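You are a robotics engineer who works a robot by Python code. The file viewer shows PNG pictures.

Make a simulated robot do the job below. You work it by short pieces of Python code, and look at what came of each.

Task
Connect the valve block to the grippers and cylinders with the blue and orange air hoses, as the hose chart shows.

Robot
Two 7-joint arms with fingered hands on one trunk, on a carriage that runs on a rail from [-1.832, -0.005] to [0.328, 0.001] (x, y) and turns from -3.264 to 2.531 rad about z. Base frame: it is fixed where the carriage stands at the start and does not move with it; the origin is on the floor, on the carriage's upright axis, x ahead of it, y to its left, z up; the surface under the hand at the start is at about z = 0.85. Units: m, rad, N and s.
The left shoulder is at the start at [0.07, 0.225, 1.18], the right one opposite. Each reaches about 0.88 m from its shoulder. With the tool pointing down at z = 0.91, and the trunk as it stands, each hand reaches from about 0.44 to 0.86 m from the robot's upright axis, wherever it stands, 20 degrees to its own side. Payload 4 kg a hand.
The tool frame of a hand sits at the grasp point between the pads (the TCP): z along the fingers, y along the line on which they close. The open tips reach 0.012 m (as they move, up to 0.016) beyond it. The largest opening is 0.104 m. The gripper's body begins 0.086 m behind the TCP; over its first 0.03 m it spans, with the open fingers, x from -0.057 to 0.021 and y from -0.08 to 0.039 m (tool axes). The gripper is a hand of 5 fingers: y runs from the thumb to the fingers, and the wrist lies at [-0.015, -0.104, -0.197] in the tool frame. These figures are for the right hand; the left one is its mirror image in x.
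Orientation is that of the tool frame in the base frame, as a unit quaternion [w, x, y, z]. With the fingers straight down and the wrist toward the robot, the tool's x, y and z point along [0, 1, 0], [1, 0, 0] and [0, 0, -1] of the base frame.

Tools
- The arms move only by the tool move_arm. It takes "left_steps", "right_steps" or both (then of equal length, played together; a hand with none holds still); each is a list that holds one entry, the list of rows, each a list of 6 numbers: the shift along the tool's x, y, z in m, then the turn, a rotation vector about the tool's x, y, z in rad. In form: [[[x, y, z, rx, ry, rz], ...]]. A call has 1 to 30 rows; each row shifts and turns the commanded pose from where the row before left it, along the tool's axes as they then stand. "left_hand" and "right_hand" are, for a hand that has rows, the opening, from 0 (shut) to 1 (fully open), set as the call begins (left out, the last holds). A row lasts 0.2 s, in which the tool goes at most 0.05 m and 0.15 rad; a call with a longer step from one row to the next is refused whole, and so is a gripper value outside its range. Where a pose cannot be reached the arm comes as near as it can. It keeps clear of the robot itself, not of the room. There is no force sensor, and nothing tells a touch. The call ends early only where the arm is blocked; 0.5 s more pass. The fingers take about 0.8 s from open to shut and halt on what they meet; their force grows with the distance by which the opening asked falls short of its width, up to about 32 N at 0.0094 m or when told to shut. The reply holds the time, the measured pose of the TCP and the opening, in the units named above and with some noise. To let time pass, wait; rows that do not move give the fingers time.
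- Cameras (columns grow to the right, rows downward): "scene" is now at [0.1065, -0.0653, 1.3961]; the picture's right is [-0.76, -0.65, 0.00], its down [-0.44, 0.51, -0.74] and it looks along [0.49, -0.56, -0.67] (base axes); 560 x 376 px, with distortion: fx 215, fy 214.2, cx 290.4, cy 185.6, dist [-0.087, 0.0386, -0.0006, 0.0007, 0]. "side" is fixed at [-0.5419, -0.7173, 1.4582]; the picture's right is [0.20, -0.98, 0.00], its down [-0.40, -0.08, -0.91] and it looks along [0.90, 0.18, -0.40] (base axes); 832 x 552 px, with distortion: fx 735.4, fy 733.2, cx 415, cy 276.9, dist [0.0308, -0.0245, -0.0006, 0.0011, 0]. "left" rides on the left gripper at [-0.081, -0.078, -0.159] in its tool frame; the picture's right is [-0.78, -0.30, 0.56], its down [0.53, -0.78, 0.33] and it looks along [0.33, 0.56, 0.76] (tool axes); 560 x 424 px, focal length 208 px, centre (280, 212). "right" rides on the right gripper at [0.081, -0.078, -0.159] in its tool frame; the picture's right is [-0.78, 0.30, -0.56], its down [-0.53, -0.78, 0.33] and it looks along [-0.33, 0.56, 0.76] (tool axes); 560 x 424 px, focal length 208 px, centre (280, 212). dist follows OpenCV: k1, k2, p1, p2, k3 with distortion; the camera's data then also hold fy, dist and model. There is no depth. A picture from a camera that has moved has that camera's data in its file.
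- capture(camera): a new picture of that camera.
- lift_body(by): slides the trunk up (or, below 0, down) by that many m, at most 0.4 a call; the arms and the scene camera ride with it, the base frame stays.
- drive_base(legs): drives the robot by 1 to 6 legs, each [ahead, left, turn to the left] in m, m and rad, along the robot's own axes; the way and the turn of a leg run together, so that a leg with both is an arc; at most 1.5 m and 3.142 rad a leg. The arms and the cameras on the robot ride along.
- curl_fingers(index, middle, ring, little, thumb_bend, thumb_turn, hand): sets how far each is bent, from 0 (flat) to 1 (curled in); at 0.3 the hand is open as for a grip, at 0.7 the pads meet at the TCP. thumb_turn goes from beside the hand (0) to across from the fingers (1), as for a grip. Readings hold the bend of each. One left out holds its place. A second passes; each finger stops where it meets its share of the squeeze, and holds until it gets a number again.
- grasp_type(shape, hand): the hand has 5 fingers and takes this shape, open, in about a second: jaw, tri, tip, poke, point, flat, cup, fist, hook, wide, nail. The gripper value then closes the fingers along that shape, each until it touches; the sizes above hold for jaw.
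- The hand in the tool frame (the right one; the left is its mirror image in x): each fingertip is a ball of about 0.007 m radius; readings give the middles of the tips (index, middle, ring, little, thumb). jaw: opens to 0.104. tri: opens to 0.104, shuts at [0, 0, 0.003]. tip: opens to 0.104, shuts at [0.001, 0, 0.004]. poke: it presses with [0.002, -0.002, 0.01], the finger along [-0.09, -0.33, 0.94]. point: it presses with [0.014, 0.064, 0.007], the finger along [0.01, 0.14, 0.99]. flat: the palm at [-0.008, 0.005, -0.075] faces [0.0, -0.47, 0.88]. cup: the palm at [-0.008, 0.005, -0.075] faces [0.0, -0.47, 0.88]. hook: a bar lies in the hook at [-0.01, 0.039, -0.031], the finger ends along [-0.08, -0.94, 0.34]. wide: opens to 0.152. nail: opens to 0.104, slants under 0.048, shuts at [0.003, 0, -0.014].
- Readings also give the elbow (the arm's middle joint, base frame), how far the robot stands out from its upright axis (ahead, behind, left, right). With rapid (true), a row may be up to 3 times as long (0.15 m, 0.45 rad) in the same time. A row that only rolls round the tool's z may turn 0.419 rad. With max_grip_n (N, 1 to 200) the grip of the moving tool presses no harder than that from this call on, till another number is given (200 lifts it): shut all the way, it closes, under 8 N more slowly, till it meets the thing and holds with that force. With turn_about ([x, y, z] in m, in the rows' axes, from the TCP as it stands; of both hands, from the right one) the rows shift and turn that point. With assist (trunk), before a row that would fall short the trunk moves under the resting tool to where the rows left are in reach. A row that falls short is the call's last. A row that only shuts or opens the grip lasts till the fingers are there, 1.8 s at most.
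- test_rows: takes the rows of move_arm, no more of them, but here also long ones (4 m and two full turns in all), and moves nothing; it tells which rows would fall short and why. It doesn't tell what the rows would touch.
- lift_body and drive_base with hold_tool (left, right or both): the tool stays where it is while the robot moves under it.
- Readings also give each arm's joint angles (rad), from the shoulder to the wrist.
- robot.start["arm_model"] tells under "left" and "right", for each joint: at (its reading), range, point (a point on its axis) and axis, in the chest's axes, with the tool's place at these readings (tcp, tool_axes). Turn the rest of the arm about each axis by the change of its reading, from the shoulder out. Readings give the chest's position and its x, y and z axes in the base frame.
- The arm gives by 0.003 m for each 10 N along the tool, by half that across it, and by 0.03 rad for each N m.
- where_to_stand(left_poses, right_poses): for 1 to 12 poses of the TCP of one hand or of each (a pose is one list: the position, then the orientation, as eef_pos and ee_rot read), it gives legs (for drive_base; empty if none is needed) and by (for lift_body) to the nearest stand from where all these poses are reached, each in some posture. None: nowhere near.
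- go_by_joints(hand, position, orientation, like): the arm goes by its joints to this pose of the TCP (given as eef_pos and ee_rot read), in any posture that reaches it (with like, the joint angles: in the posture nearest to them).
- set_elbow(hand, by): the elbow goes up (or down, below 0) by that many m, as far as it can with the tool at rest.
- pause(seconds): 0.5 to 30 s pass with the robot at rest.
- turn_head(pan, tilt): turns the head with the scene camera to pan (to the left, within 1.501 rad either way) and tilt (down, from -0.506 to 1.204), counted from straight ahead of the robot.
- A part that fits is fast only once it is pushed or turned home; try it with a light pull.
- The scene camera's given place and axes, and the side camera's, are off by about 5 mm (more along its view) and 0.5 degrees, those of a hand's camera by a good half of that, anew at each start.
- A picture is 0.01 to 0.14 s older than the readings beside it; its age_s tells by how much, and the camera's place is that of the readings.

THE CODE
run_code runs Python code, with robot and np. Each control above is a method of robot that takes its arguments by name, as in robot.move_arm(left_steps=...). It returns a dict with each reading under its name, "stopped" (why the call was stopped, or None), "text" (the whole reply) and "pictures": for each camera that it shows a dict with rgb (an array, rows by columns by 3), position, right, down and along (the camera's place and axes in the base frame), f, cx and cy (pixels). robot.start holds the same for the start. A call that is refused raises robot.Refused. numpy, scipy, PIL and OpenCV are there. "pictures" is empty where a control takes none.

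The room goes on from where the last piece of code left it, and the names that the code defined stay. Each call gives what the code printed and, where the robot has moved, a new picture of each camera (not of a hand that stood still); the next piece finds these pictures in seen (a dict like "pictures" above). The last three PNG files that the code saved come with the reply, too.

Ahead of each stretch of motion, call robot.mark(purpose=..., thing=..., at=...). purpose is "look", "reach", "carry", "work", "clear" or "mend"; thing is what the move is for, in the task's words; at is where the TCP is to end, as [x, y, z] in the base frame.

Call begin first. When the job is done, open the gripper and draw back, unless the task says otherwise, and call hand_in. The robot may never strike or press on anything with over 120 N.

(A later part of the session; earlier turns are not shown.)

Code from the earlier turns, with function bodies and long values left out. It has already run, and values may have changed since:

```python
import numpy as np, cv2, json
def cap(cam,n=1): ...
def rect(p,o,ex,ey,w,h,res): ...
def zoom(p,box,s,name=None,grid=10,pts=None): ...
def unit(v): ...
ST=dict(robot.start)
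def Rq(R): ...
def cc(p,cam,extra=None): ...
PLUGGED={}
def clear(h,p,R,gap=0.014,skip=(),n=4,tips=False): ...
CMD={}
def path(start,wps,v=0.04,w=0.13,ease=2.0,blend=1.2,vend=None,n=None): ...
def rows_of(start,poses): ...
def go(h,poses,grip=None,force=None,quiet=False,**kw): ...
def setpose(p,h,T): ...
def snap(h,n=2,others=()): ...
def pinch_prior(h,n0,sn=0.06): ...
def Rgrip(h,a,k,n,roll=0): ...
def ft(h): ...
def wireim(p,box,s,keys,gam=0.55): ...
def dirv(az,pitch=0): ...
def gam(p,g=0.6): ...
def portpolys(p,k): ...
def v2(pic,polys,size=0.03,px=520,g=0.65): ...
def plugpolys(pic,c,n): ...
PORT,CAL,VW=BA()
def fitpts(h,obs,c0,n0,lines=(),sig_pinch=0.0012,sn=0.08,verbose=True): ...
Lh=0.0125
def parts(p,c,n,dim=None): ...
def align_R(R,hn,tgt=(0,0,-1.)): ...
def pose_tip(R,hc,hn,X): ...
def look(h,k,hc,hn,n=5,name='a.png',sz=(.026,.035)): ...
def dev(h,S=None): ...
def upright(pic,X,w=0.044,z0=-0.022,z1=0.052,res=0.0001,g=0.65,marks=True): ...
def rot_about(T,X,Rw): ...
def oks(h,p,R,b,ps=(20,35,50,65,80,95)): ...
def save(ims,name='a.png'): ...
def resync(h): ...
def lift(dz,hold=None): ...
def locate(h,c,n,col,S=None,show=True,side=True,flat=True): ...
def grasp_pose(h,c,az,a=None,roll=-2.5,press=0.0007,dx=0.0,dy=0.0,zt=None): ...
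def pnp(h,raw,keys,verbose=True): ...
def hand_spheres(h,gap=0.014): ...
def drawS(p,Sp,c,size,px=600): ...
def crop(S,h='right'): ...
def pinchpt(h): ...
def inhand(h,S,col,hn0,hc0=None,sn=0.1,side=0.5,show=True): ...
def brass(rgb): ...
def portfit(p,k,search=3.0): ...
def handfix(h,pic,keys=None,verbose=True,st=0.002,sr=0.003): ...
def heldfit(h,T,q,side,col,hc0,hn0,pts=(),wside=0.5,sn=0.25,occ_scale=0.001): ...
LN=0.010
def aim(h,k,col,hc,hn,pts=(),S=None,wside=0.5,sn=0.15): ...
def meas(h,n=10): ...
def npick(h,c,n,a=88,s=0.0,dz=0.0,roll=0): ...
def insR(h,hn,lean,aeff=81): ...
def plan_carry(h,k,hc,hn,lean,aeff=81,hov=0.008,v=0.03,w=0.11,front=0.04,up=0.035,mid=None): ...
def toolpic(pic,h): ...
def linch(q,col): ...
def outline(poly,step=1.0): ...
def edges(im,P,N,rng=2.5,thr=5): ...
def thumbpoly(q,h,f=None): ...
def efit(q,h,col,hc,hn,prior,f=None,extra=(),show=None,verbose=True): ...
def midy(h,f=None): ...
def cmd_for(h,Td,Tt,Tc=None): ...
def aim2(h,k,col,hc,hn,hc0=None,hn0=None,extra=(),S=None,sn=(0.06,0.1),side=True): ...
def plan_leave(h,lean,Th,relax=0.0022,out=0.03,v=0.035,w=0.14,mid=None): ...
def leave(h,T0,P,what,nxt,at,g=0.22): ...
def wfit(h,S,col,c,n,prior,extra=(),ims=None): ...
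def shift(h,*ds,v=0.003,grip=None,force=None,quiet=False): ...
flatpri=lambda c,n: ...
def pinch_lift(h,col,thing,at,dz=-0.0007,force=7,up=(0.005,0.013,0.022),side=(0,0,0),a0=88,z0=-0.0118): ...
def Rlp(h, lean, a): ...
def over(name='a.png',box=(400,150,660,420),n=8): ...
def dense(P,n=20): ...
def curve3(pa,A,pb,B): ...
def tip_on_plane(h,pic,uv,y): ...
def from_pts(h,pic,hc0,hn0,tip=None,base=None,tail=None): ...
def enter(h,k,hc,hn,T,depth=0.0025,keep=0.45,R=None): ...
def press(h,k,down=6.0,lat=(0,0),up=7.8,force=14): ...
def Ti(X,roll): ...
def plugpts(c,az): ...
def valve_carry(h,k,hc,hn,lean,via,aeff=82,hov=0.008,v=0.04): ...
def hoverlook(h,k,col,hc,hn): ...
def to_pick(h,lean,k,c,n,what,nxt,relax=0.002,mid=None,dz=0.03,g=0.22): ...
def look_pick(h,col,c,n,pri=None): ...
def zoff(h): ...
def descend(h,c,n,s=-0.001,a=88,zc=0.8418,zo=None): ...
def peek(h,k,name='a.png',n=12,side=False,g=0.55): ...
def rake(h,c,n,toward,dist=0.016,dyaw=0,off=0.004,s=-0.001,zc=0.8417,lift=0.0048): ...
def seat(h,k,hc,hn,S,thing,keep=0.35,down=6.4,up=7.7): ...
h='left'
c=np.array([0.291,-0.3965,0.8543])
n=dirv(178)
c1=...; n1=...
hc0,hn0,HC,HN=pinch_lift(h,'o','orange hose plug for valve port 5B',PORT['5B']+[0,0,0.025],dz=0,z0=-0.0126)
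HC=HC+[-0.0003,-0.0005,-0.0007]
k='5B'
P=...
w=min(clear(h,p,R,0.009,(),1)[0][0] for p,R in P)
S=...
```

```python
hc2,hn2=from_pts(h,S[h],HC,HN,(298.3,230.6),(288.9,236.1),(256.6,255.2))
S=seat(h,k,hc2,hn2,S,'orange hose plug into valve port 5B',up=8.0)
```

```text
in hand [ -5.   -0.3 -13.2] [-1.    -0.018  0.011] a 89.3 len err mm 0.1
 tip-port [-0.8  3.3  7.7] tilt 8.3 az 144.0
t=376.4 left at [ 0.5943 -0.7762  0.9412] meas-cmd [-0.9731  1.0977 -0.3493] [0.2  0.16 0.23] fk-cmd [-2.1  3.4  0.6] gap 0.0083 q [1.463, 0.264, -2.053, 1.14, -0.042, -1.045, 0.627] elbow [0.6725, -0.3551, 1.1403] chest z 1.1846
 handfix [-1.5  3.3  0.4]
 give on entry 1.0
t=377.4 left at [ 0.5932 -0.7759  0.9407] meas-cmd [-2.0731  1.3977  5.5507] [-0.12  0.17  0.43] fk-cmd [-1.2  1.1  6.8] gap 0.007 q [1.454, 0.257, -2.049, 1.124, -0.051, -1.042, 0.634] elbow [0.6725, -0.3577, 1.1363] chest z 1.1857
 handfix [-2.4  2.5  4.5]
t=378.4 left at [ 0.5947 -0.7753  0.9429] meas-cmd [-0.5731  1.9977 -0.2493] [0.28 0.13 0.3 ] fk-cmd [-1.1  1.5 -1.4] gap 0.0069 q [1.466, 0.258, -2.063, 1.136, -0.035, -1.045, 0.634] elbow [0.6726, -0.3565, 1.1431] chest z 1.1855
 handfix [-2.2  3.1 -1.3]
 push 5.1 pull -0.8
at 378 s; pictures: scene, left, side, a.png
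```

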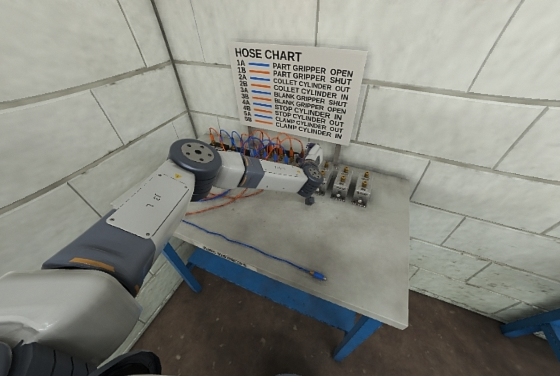

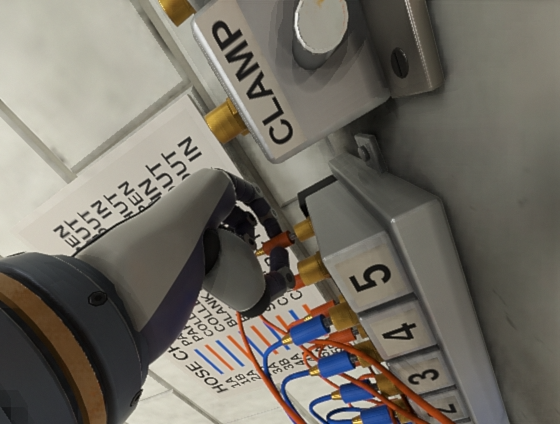

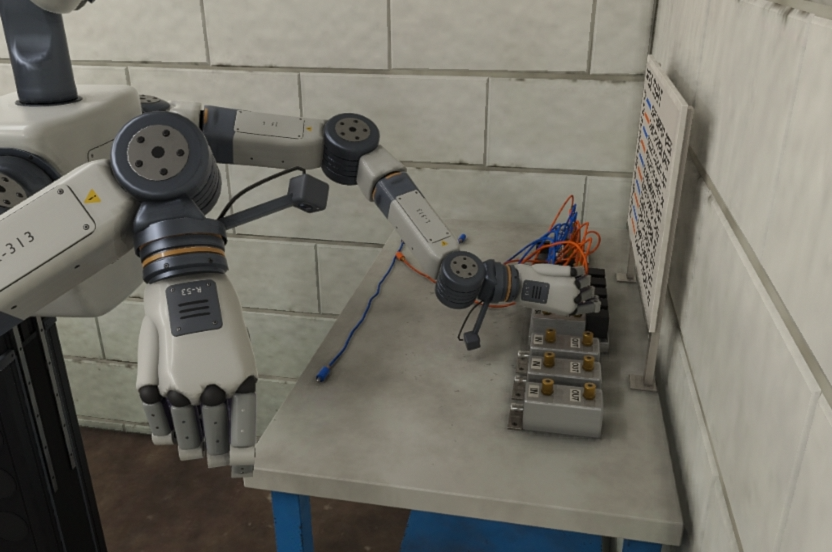

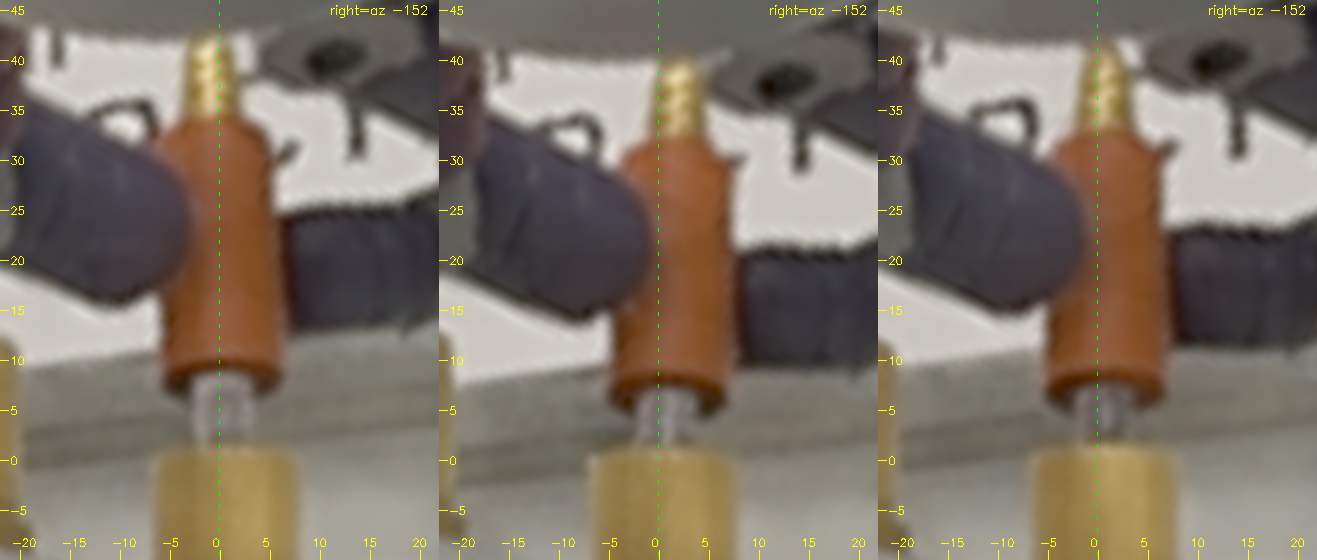

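```python
i0=S['ims'][0]; shift(h,(0,0,1.2),v=0.002); B=peek(h,k); save([i0,B['ims'][0]])
```

```text
t=379.4 left at [ 0.5944 -0.7755  0.9423] meas-cmd [-0.8731  1.7977 -2.0493] [ 0.22 -0.02  0.14] fk-cmd [-0.1  1.3 -1.4] gap 0.007 q [1.468, 0.26, -2.063, 1.138, -0.035, -1.045, 0.632] elbow [0.6742, -0.3567, 1.1404] chest z 1.1856
 handfix [-2.   3.  -1.3]
at 380 s; pictures: scene, side, a.png
```

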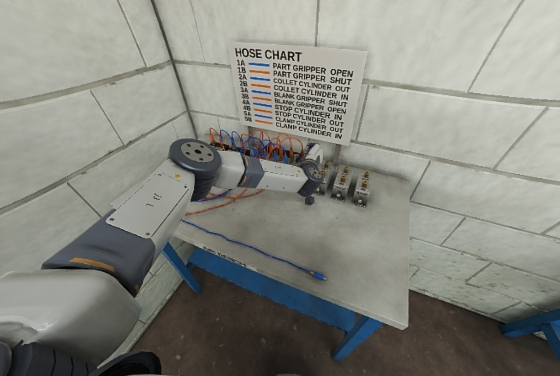

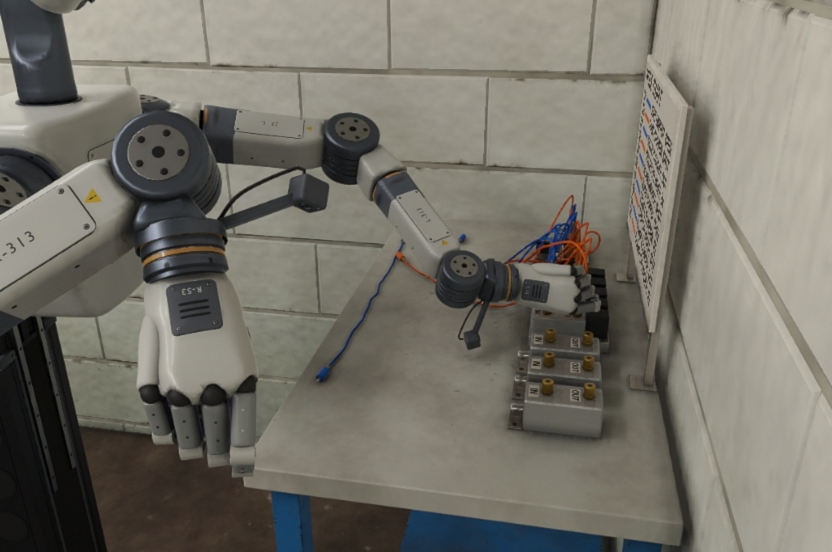

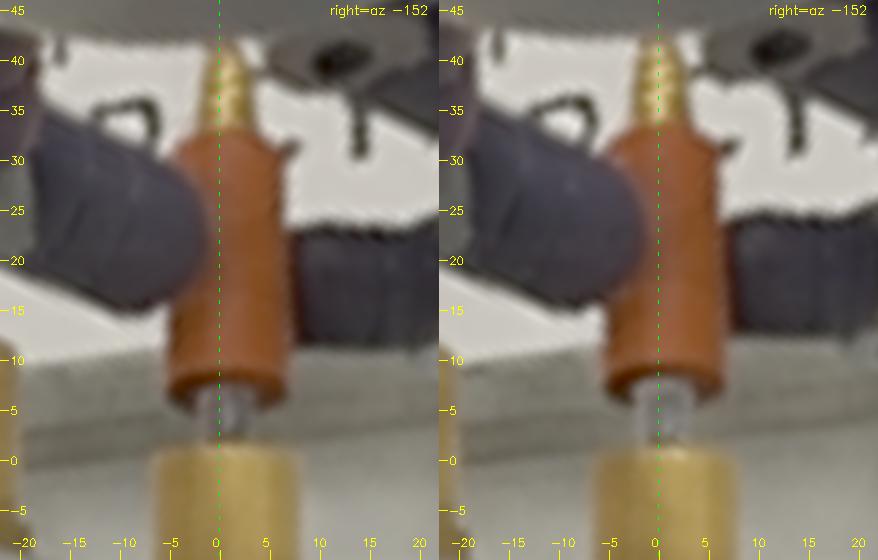

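```python
def gapm(q,k,col):
    im=upright(q,PORT[k],w=0.044,z0=-0.010,z1=0.046,g=0.55).astype(float); H,W=im.shape[:2]; zs=46-(np.arange(H)+.5)*56/H
    return im,zs
ims=[]
for X in (S,B):
    im,zs=gapm(X['q'],k,'o'); ims.append(cv2.resize(im[int(im.shape[0]*0.55):,110:330].astype(np.uint8),None,fx=3,fy=3,interpolation=cv2.INTER_CUBIC))
    for cols in (slice(205,215),slice(232,245)):
        pr=im[:,cols].mean(1); print([ (round(z,1),pr[i].round().astype(int).tolist()) for i,z in list(enumerate(zs))[350:480:8]])
sd=cc(cap('side',12),'side',VW['side'])
save(ims+[cv2.resize(zoom(gam(sd,.7),(560,260,620,325),10,grid=10),(ims[0].shape[0],ims[0].shape[0]))])
```

```text
[(np.float64(11.0), [137, 86, 54]), (np.float64(10.1), [139, 90, 59]), (np.float64(9.4), [127, 81, 50]), (np.float64(8.5), [95, 50, 9]), (np.float64(7.8), [81, 50, 25]), (np.float64(7.0), [105, 90, 84]), (np.float64(6.1), [116, 104, 99]), (np.float64(5.4), [110, 98, 93]), (np.float64(4.5), [111, 101, 96]), (np.float64(3.8), [109, 101, 95]), (np.float64(3.0), [111, 102, 92]), (np.float64(2.1), [116, 102, 79]), (np.float64(1.4), [147, 128, 95]), (np.float64(0.5), [168, 147, 103]), (np.float64(-0.2), [162, 138, 85]), (np.float64(-1.0), [159, 134, 79]), (np.float64(-1.9), [157, 132, 77])]
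[(np.float64(11.0), [144, 89, 57]), (np.float64(10.1), [143, 91, 61]), (np.float64(9.4), [129, 79, 46]), (np.float64(8.5), [101, 55, 19]), (np.float64(7.8), [93, 63, 45]), (np.float64(7.0), [100, 85, 77]), (np.float64(6.1), [101, 91, 86]), (np.float64(5.4), [104, 97, 94]), (np.float64(4.5), [106, 101, 96]), (np.float64(3.8), [101, 96, 91]), (np.float64(3.0), [95, 88, 76]), (np.float64(2.1), [110, 96, 69]), (np.float64(1.4), [155, 137, 98]), (np.float64(0.5), [181, 160, 111]), (np.float64(-0.2), [180, 156, 98]), (np.float64(-1.0), [178, 155, 95]), (np.float64(-1.9), [178, 154, 95])]
[(np.float64(11.0), [147, 96, 65]), (np.float64(10.1), [140, 93, 66]), (np.float64(9.4), [104, 60, 23]), (np.float64(8.5), [87, 56, 29]), (np.float64(7.8), [124, 113, 107]), (np.float64(7.0), [133, 126, 120]), (np.float64(6.1), [125, 118, 112]), (np.float64(5.4), [123, 116, 110]), (np.float64(4.5), [124, 118, 111]), (np.float64(3.8), [127, 122, 115]), (np.float64(3.0), [127, 121, 113]), (np.float64(2.1), [125, 115, 99]), (np.float64(1.4), [144, 129, 99]), (np.float64(0.5), [166, 146, 104]), (np.float64(-0.2), [164, 140, 88]), (np.float64(-1.0), [160, 135, 78]), (np.float64(-1.9), [158, 134, 78])]
[(np.float64(11.0), [149, 95, 61]), (np.float64(10.1), [139, 90, 57]), (np.float64(9.4), [111, 64, 29]), (np.float64(8.5), [98, 68, 48]), (np.float64(7.8), [117, 105, 97]), (np.float64(7.0), [122, 117, 110]), (np.float64(6.1), [115, 110, 104]), (np.float64(5.4), [117, 113, 107]), (np.float64(4.5), [125, 123, 117]), (np.float64(3.8), [130, 128, 123]), (np.float64(3.0), [130, 126, 119]), (np.float64(2.1), [133, 124, 106]), (np.float64(1.4), [157, 143, 108]), (np.float64(0.5), [197, 178, 133]), (np.float64(-0.2), [186, 162, 104]), (np.float64(-1.0), [179, 155, 93]), (np.float64(-1.9), [178, 154, 93])]
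at 380 s; pictures: none, as the robot has not moved
```

```python
for X in (S,B):
    T=X['T']; cw=T[0]+T[1]@hc2; print('plug centre (as held) - port',((cw-PORT[k])*1e3).round(1),'axis',(T[1]@hn2).round(3))
f=np.array(ST['left_fingertips']); ft(h)
im,zs=gapm(B['q'],k,'o'); 
save([B['ims'][0],zoom(gam(sd,.7),(560,260,620,325),8,grid=10)])
```

```text
plug centre (as held) - port [-0.3 -1.  19.7] axis [-0.119  0.086 -0.989]
plug centre (as held) - port [-0.1 -1.1 21. ] axis [-0.118  0.086 -0.989]
 tips idx [ -4.6   9.9 -13.6] mid [  9.1  -2.2 -58.6] thumb [ -3.8 -12.6 -14.3] bend [0.75, 1.0, 1.0, 1.0, 0.5, 1.0]
at 380 s; pictures: a.png
```

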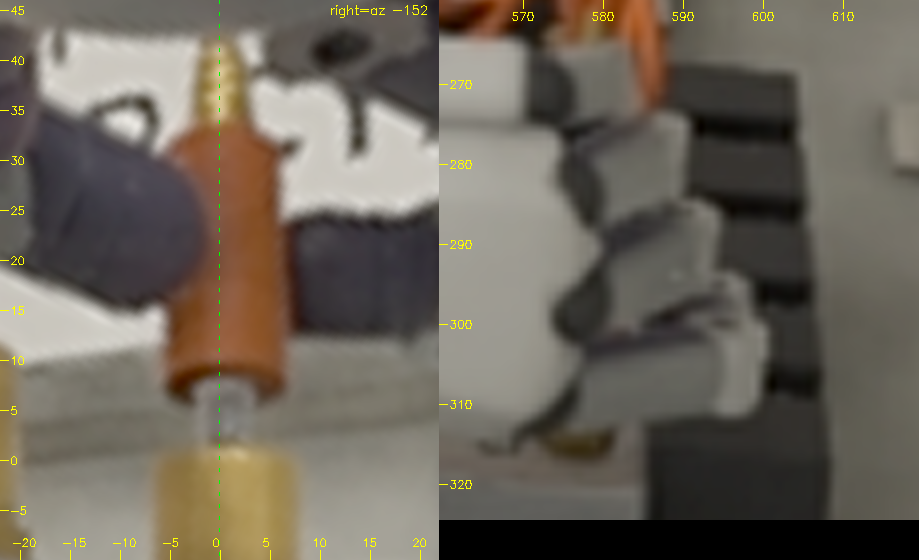

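```python
robot.mark(purpose='work',thing='orange hose plug into valve port 5B',at=[float(x) for x in (CMD[h][0]+[-0.001,0.0016,-0.0102]).round(3)])
shift(h,(-1.0,1.6,-2.5),(-1.0,1.6,-10.2),v=0.0025,grip=0,force=14); A=peek(h,k); 
print('plug centre - port',((A['T'][0]+A['T'][1]@hc2-PORT[k])*1e3).round(1)); save([B['ims'][0],A['ims'][0]])
```

```text
t=381.2 left at [ 0.593  -0.7757  0.9401] meas-cmd [-1.2731 -0.0023  5.9507] [-0.07  0.07  0.32] fk-cmd [-2.3  1.1  6.3] gap 0.0068 q [1.454, 0.253, -2.059, 1.126, -0.049, -1.047, 0.641] elbow [0.6719, -0.3563, 1.1365] chest z 1.187
 handfix [-2.4  2.   5.3]
plug centre - port [-1.5 -0.5 17.4]
at 381 s; pictures: scene, left, side, a.png
```

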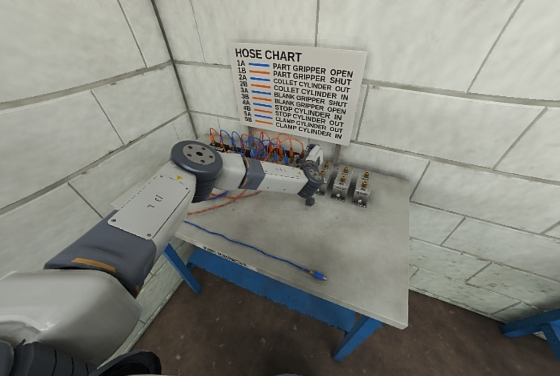

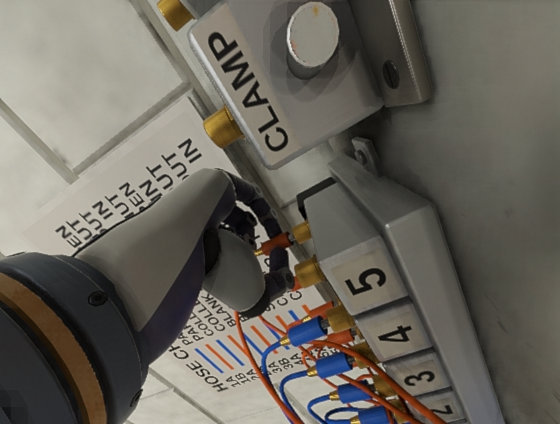

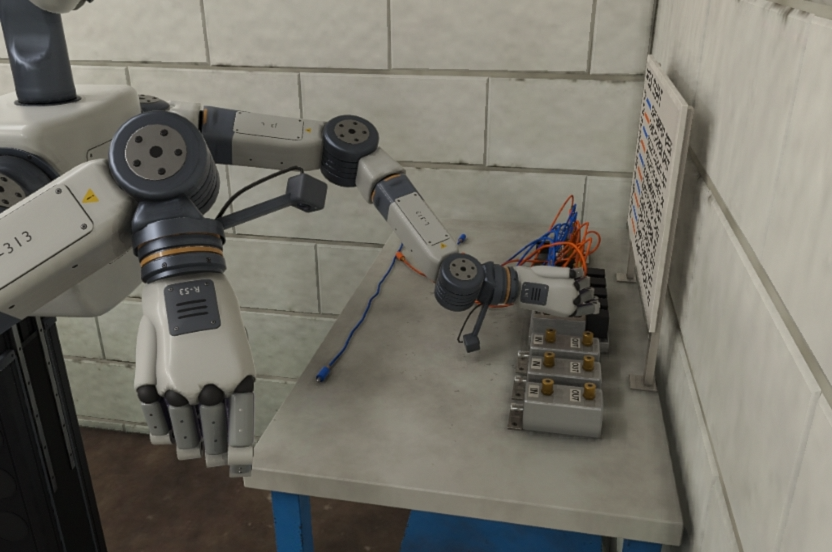

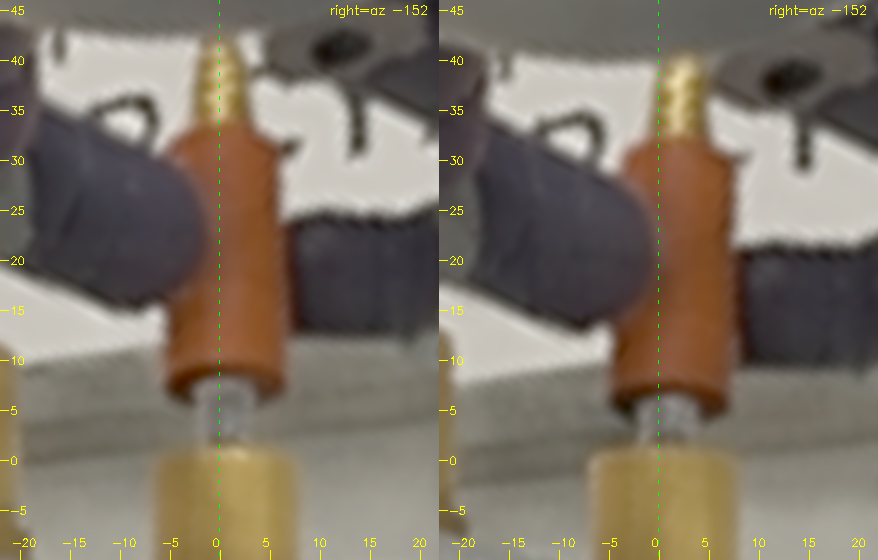

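```python
shift(h,(0,0,9.2),v=0.004); B=peek(h,k); print('plug centre - port',((B['T'][0]+B['T'][1]@hc2-PORT[k])*1e3).round(1)); save([A['ims'][0],B['ims'][0]])
```

```text
t=382.3 left at [ 0.5935 -0.774   0.942 ] meas-cmd [-0.7731  1.6977 -1.3493] [0.4  0.01 0.1 ] fk-cmd [-0.3  1.1 -1.6] gap 0.0067 q [1.463, 0.262, -2.054, 1.143, -0.038, -1.049, 0.625] elbow [0.6726, -0.3573, 1.1414] chest z 1.1855
 handfix [-2.1  2.7 -1.6]
plug centre - port [-1.2  0.2 19.7]
at 382 s; pictures: scene, side, a.png
```

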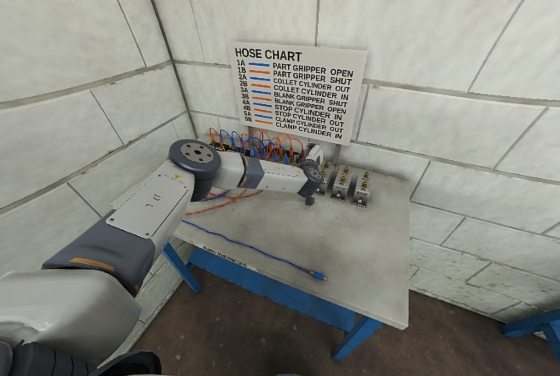

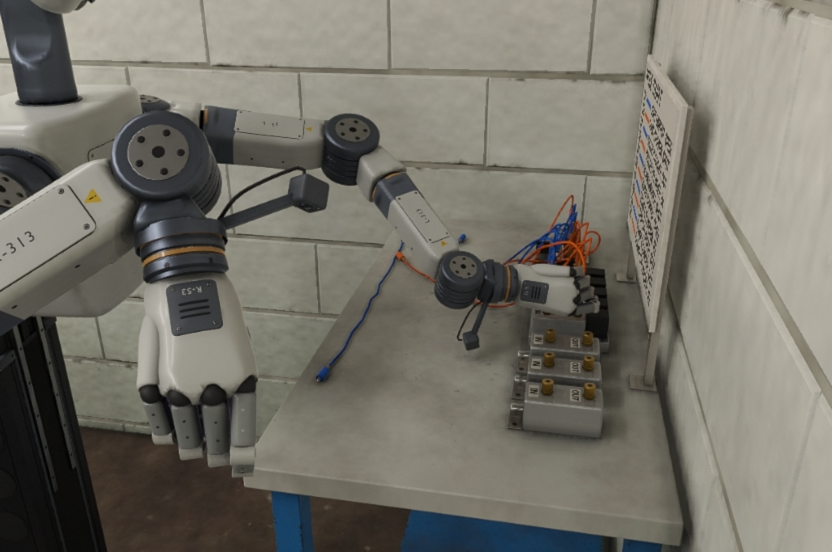

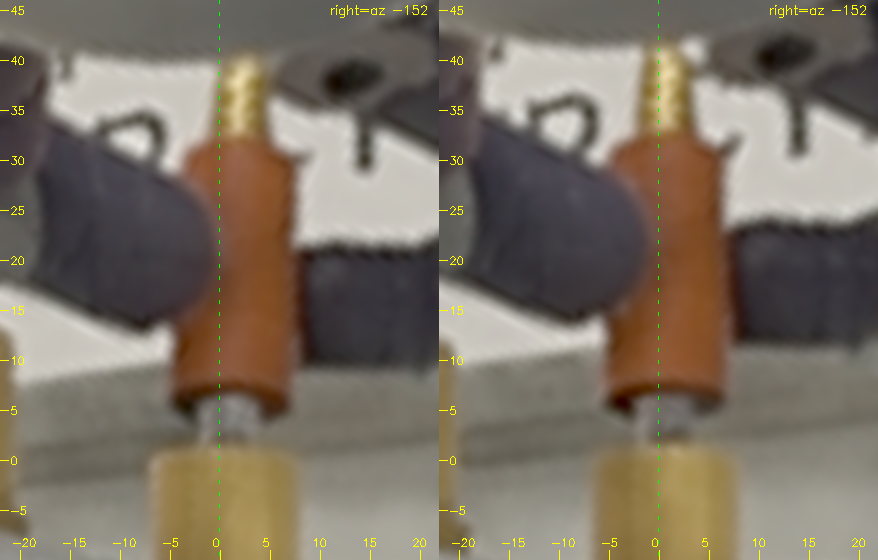

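```python
shift(h,(0,0,1.1),v=0.002); B2=peek(h,k); print('plug centre - port',((B2['T'][0]+B2['T'][1]@hc2-PORT[k])*1e3).round(1)); save([B['ims'][0],B2['ims'][0]])
```

```text
t=382.8 left at [ 0.5936 -0.7742  0.9424] meas-cmd [-0.6731  1.4977 -2.0493] [ 0.3  -0.05  0.21] fk-cmd [ 0.1  1.2 -2.5] gap 0.0067 q [1.463, 0.262, -2.054, 1.143, -0.038, -1.051, 0.625] elbow [0.6726, -0.3573, 1.1414] chest z 1.1856
 handfix [-1.8  3.3 -2.9]
plug centre - port [-0.9  0.9 19.5]
at 383 s; pictures: scene, side, a.png
```

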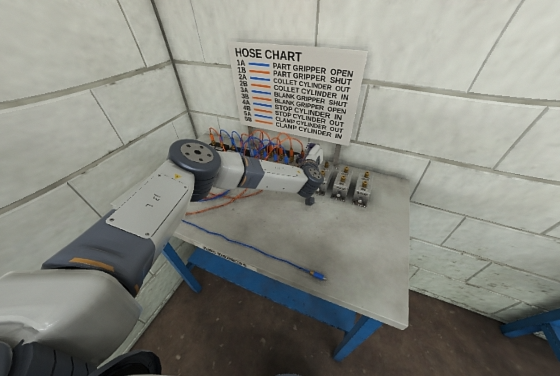

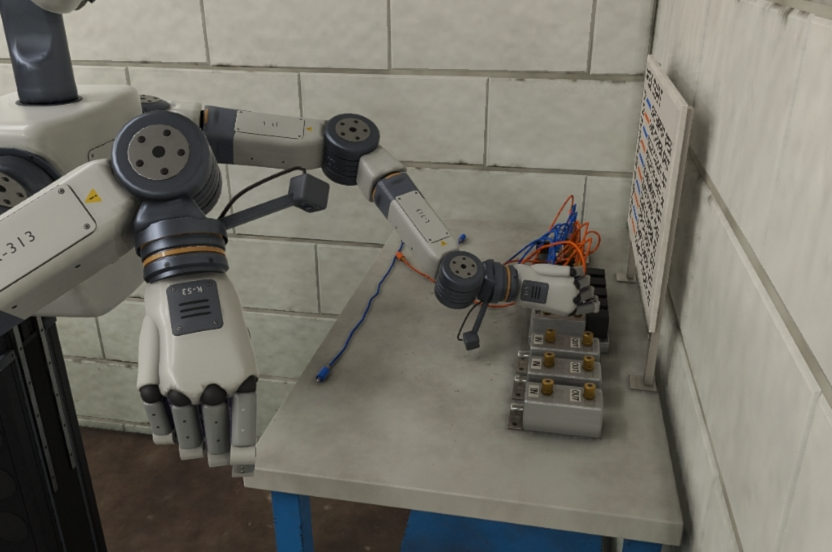

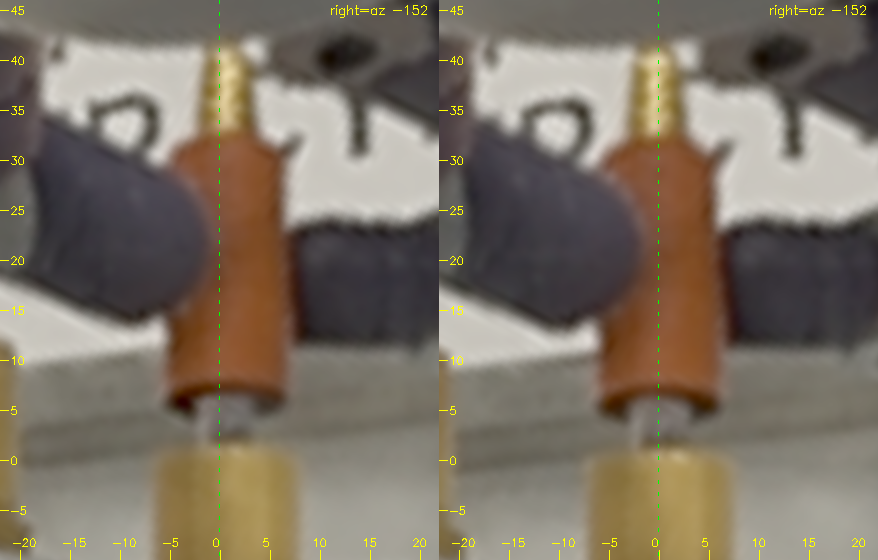

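```python
PLUGGED['5B']='o'
X=snap(h,40); T2,q2=handfix(h,setpose(X[h],h,B2['T']),verbose=True)
save([upright(q2,PORT[k_],w=0.030,z0=-0.012,z1=0.048,g=0.55) for k_ in ('5B','4A','3A','2A','1A')])
```

```text
handfix [ 0.   0.2 -0.2] [ 0.02  0.05 -0.01] [('5B', [0.2, -0.1]), ('C1i', [-0.2, 0.1])]
at 383 s; pictures: a.png
```

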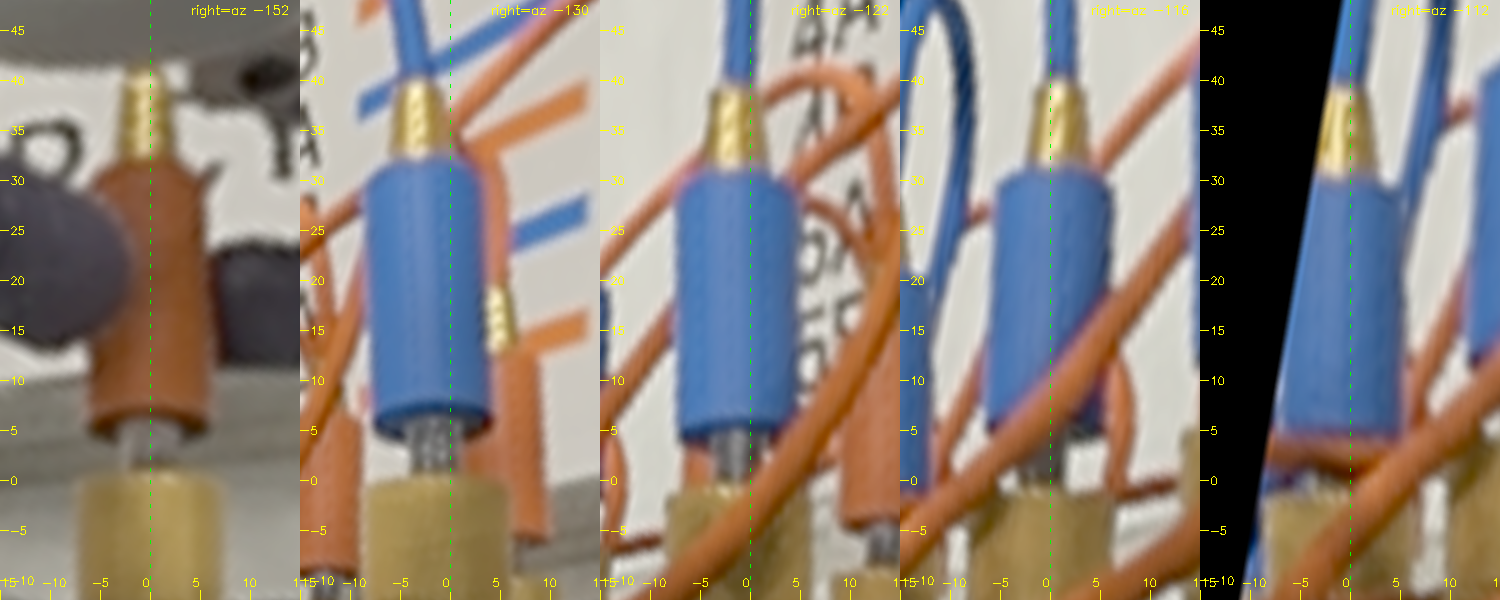

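```python
print(Lh,LN,q2['position'])
def gapim(q,k_,g=0.55,res=0.00004,w=0.022,z0=-0.006,z1=0.014):
    X=PORT[k_]; d=X-q['position']; d[2]=0; d=unit(d); ex=np.array([d[1],-d[0],0])
    im=rect(gam(q,g),X-ex*w/2+[0,0,z1],ex,(0,0,-1),w,z1-z0,res).copy()
    for mm in range(int(z0*1e3)+1,int(z1*1e3)):
        v=int(round((z1-mm*1e-3)/res)); cv2.line(im,(0,v),(8,v),(255,255,0),1); cv2.putText(im,str(mm),(10,v+4),0,.36,(255,255,0),1)
    cv2.putText(im,k_+' tan %.2f'%((X[2]-q['position'][2])/np.linalg.norm((X-q['position'])[:2])),(im.shape[1]-120,14),0,.45,(255,255,0),1); return im
save([gapim(q2,k_) for k_ in ('5B','4A','3A')])
```

```text
0.0125 0.01 [ 0.5027 -0.6132  0.8861]
at 383 s; pictures: a.png
```

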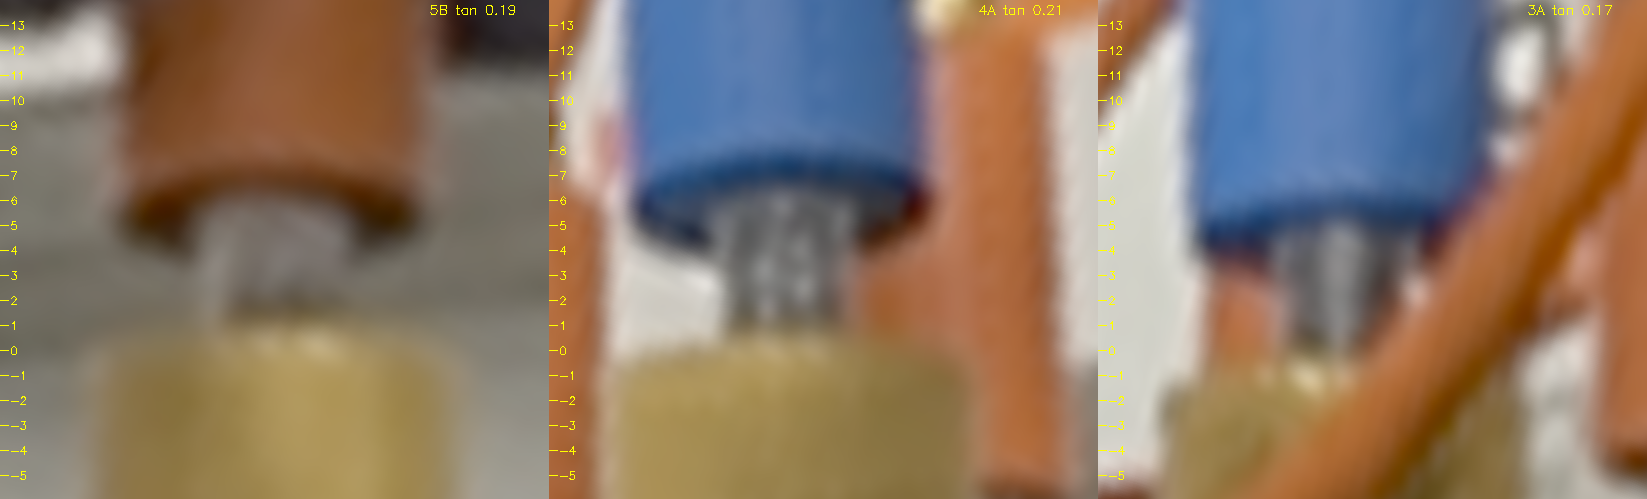

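```python
hcS=np.array([-0.0045,-0.0004,-0.0133])
def regrip_pose(h,k,lean,hc=hcS,aeff=81,off=(0,0),zc=0.0178):
    R=Rlp(h,lean,aeff); return (PORT[k]+[off[0],off[1],zc]-R@hc,R)
for lean in (120,128,136,144,148):
    T=regrip_pose(h,'4A',lean); print(lean,T[0].round(4),clear(h,T[0]-[0,0,0.002],T[1],0.023,skip=('4A',)))
print(CMD[h][0], CMD[h][0]+CMD[h][1]@hcS-PORT['5B'])
sd,sc=over('a.png')
```

```text
120 [ 0.6323 -0.7283  0.9393] [(0.0073, '3A', 'thumb'), (0.0073, '5A', 'index'), (0.0118, 'table', 'cam'), (0.0246, '5B', 'index')]
128 [ 0.6339 -0.7272  0.9393] [(0.0074, '5A', 'index'), (0.0118, 'table', 'cam'), (0.0124, '3A', 'thumb'), (0.0212, '5B', 'index')]
136 [ 0.6354 -0.726   0.9393] [(0.0076, '5A', 'index'), (0.0118, 'table', 'cam'), (0.0169, '3A', 'thumb'), (0.017, '5B', 'index')]
144 [ 0.6367 -0.7245  0.9393] [(0.0082, '5A', 'index'), (0.0118, '5B', 'index'), (0.0118, 'table', 'cam'), (0.0192, '4B', 'index')]
148 [ 0.6372 -0.7238  0.9393] [(0.0089, '5B', 'index'), (0.009, '5A', 'index'), (0.0118, 'table', 'cam'), (0.0173, '4B', 'index')]
[ 0.5943 -0.7757  0.9444] [ 0.001  -0.0024  0.0229]
at 383 s; pictures: a.png
```

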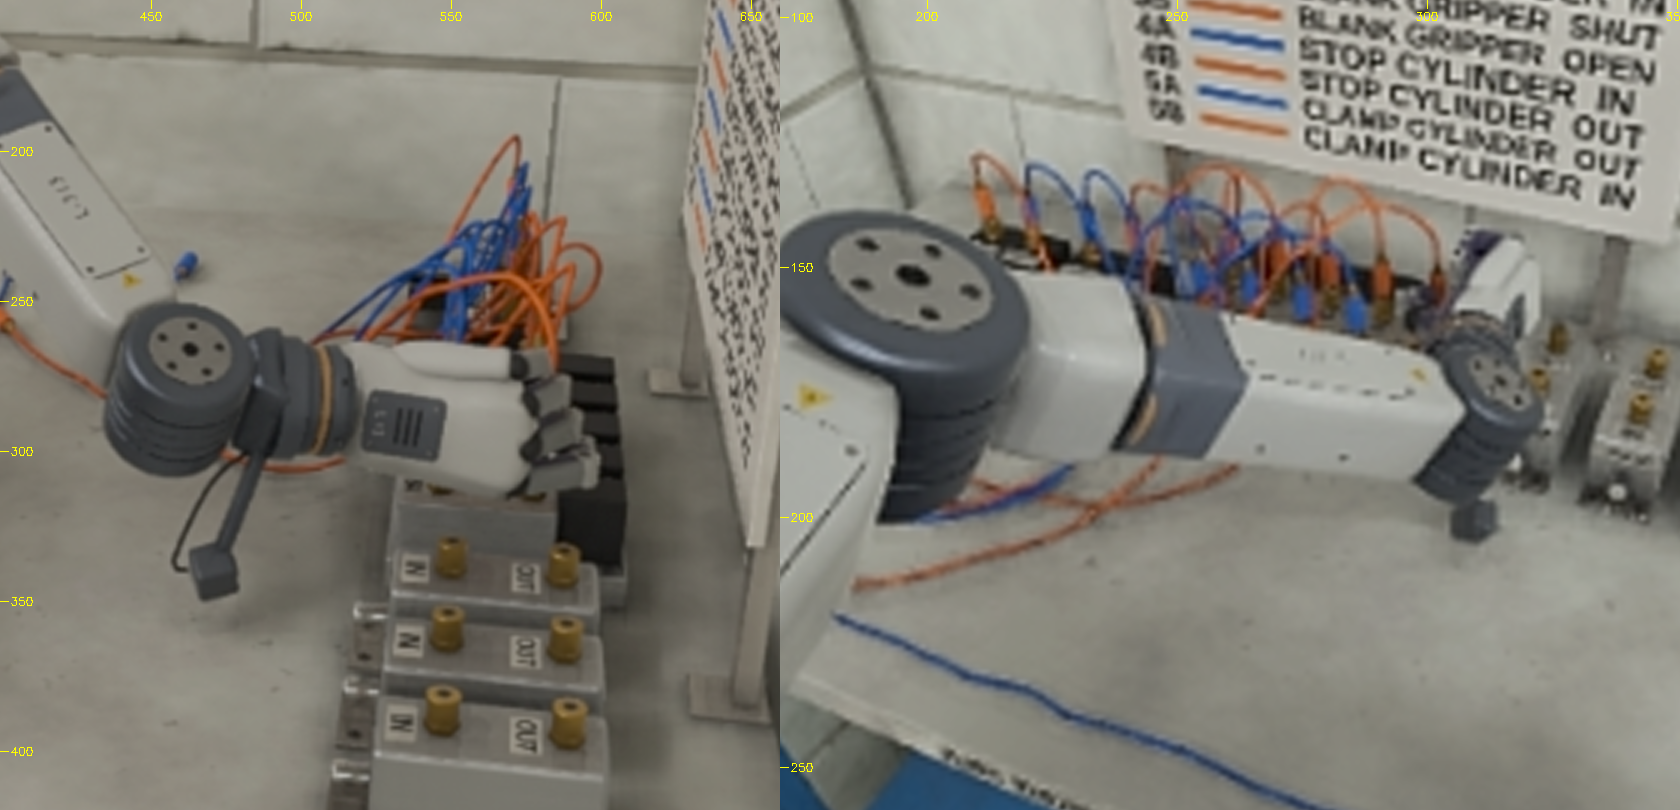

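```python
T=regrip_pose(h,'4A',140,off=(0.0008,-0.0002),zc=0.0183); T=(T[0]-np.array([-1.8,2.4,-0.9])*1e-3,T[1])
p,R=CMD[h]; p0=p-[0,0,0.0025]; u=dirv(144); u2=dirv(140)
P=path((p0,R),[(p0+0.028*u+[0,0,0.005],R,0.02),(T[0]+u2*0.036+[0,0,0.006]-0.012*dirv(50),T[1],0.025),(T[0]+u2*0.026+[0,0,0.002],T[1],0.015),(T[0],T[1],0.012)],ease=1)
cl=[clear(h,a,b,0.023,('5B',) if i<2 else (('4A',) if i>=len(P)-3 else ()),1)[0] for i,(a,b) in enumerate(P)]; print(cl)
t=robot.test_rows(left_steps=[rows_of(CMD[h],P)])['text']; print(t[:60])
if min(c_[0] for c_ in cl)>0.003 and t.startswith('every'):
    leave(h,(p0,R),P,'orange hose plug in valve port 5B','blue hose plug in valve port 4A',T[0]); k='4A'; E=peek(h,k); ft(h)
    print('pinch - port',((E['T'][0]+E['T'][1]@hcS-PORT[k])*1e3).round(1))
```

```text
[(0.0167, '4A', 'thumb'), (0.0197, 'C1i', 'index'), (0.0128, '5B', 'index'), (0.0171, '4A', 'thumb'), (0.0143, '4A', 'thumb'), (0.0131, '5A', 'index'), (0.0118, '5A', 'index'), (0.0111, '5A', 'index')]
every row is in reach
left fingertips at the last pose, as n
t=387.1 left at [ 0.6377 -0.7261  0.9408] meas-cmd [-0.9375  1.7818  0.1459] [0.11 0.02 0.09] fk-cmd [-1.1  1.2 -1. ] gap 0.0232 q [1.517, 0.483, -2.114, 1.438, -0.154, -1.066, 0.675] elbow [0.7403, -0.3257, 1.1563] chest z 1.1847
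 handfix [-1.7  3.  -0.9]
 tips idx [ -2.1  19.3 -14. ] mid [  9.   -4.3 -47.7] thumb [ -2.3 -20.1 -14.6] bend [0.71, 0.93, 0.95, 0.96, 0.5, 1.0]
pinch - port [ 0.9  0.4 18.3]
at 387 s; pictures: scene, left, side, a.png
```

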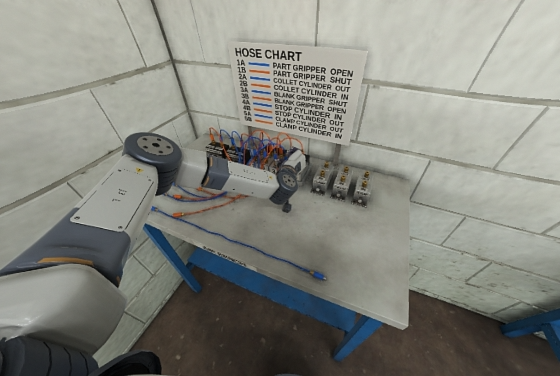

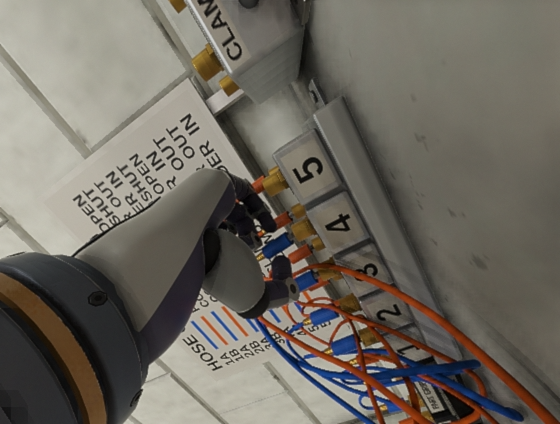

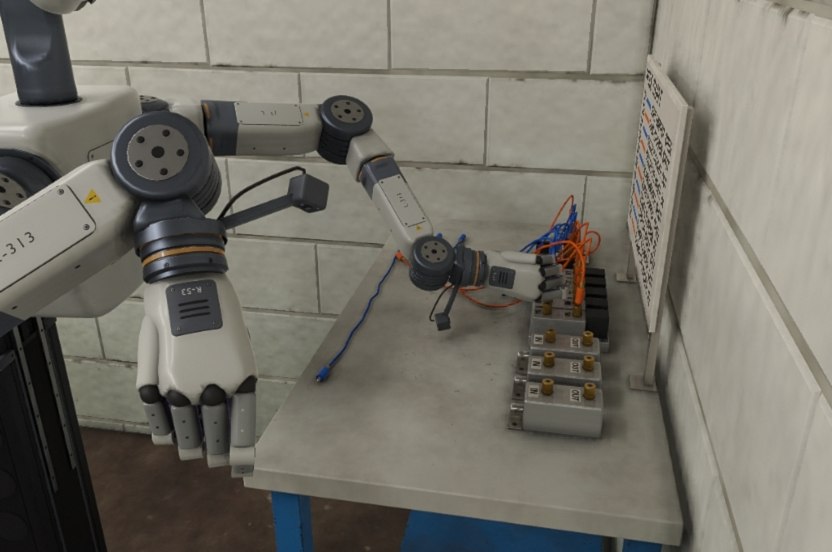

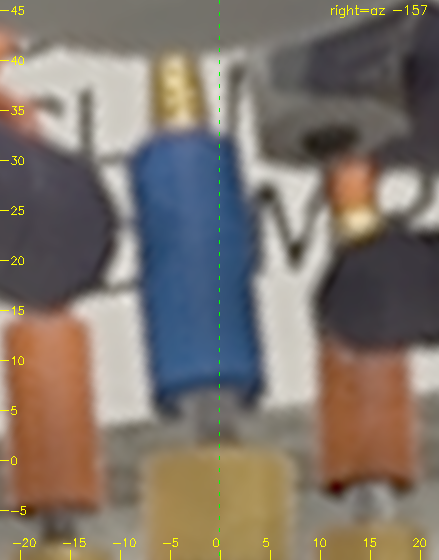

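```python
robot.mark(purpose='work',thing='blue hose plug into valve port 4A',at=[float(x) for x in (CMD[h][0]+[-0.0015,0,-0.0065]).round(3)])
p,R=CMD[h]; go(h,[(p,R)]*3,grip=0,force=14); ft(h)
shift(h,(-1.4,0.1,-1.0),(-1.4,0.1,-6.8),v=0.0025); A=peek(h,k); print('pinch - port',((A['T'][0]+A['T'][1]@hcS-PORT[k])*1e3).round(1))
save([E['ims'][0],A['ims'][0],cv2.resize(gapim(E['q'],k),(616,560)),cv2.resize(gapim(A['q'],k),(616,560))])
```

```text
t=389.0 left at [ 0.6348 -0.7298  0.9433] meas-cmd [-3.8375 -1.9182  2.6459] [-0.13  0.11  0.03] fk-cmd [-3.4 -1.1  0.7] gap 0.0054 q [1.518, 0.48, -2.11, 1.435, -0.154, -1.066, 0.677] elbow [0.7398, -0.327, 1.1573] chest z 1.1843
 tips idx [-11.8   8.3 -13.3] mid [  9.   -3.4 -56.1] thumb [ -2.4 -13.6 -15.8] bend [0.74, 1.0, 1.0, 1.0, 0.5, 1.0]
t=390.2 left at [ 0.6352 -0.7268  0.9384] meas-cmd [-2.0375  0.9818  4.5459] [-0.25 -0.02  0.11] fk-cmd [-3.1  1.3  4.1] gap 0.0064 q [1.52, 0.469, -2.133, 1.428, -0.152, -1.07, 0.696] elbow [0.7378, -0.3275, 1.1579] chest z 1.1853
 handfix [-1.8  2.7  4.7]
pinch - port [-0.6  0.2 17.1]
at 390 s; pictures: scene, left, side
```

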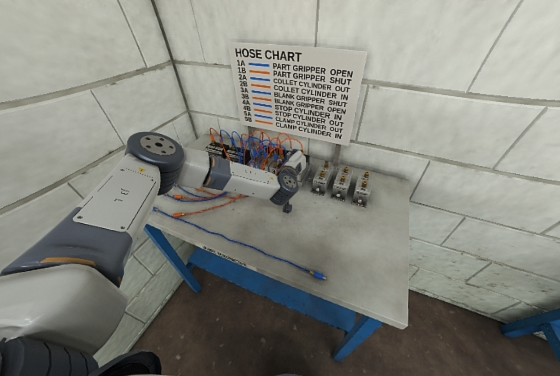

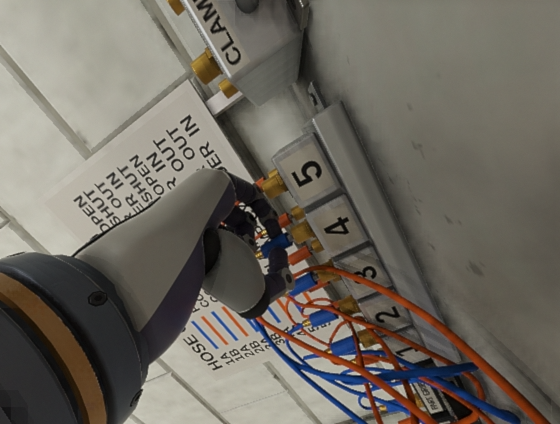

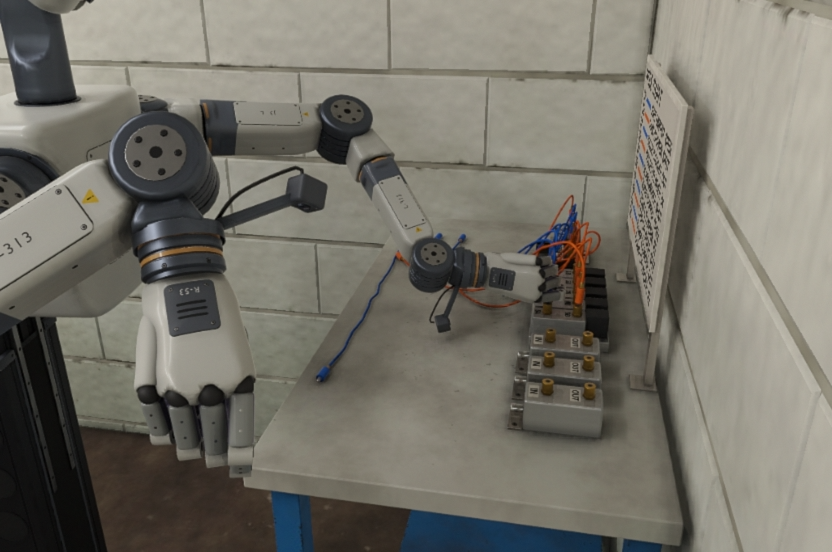

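View /a.png

```text
The path /a.png does not exist. Please provide a valid path.
```

```python
import os; print(os.getcwd()); ft(h)
save([E['ims'][0],A['ims'][0]],'b.png'); save([gapim(E['q'],k),gapim(A['q'],k)],'c.png')
```

```text
/workdir/runs/start0
 tips idx [ -5.3   9.4 -12.2] mid [  8.5  -3.2 -58.5] thumb [ -1.7 -12.  -15.7] bend [0.75, 1.0, 1.0, 1.0, 0.5, 1.0]
at 390 s; pictures: b.png, c.png
```

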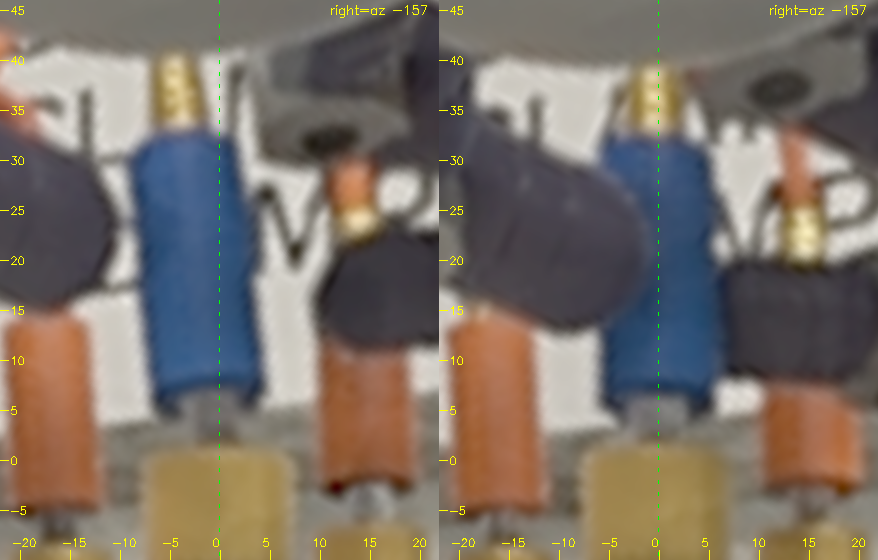

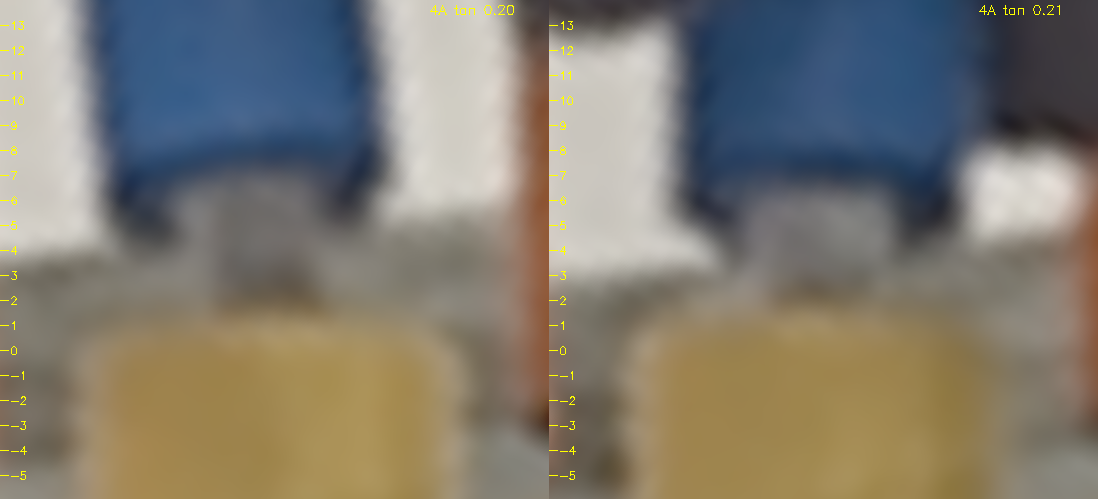

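```python
shift(h,(0,0,9.9),v=0.004); B=peek(h,k,name='t.png'); print('pinch - port',((B['T'][0]+B['T'][1]@hcS-PORT[k])*1e3).round(1)); ft(h)
save([A['ims'][0],B['ims'][0]],'b.png'); save([gapim(A['q'],k),gapim(B['q'],k)],'c.png')
```

```text
t=391.5 left at [ 0.6365 -0.7255  0.9418] meas-cmd [-0.7375  2.2818 -1.9541] [ 0.26 -0.03  0.08] fk-cmd [-2.1  1.3 -0.5] gap 0.006 q [1.531, 0.476, -2.129, 1.443, -0.141, -1.07, 0.682] elbow [0.7395, -0.3277, 1.1613] chest z 1.1866
 handfix [-1.6  2.8 -2.5]
pinch - port [-0.4  0.3 19.8]
 tips idx [ -4.8   8.6 -14.4] mid [  8.5  -3.2 -58.5] thumb [ -3.6 -13.  -16.6] bend [0.75, 1.0, 1.0, 1.0, 0.5, 1.0]
at 392 s; pictures: scene, left, side, t.png, b.png, c.png
```

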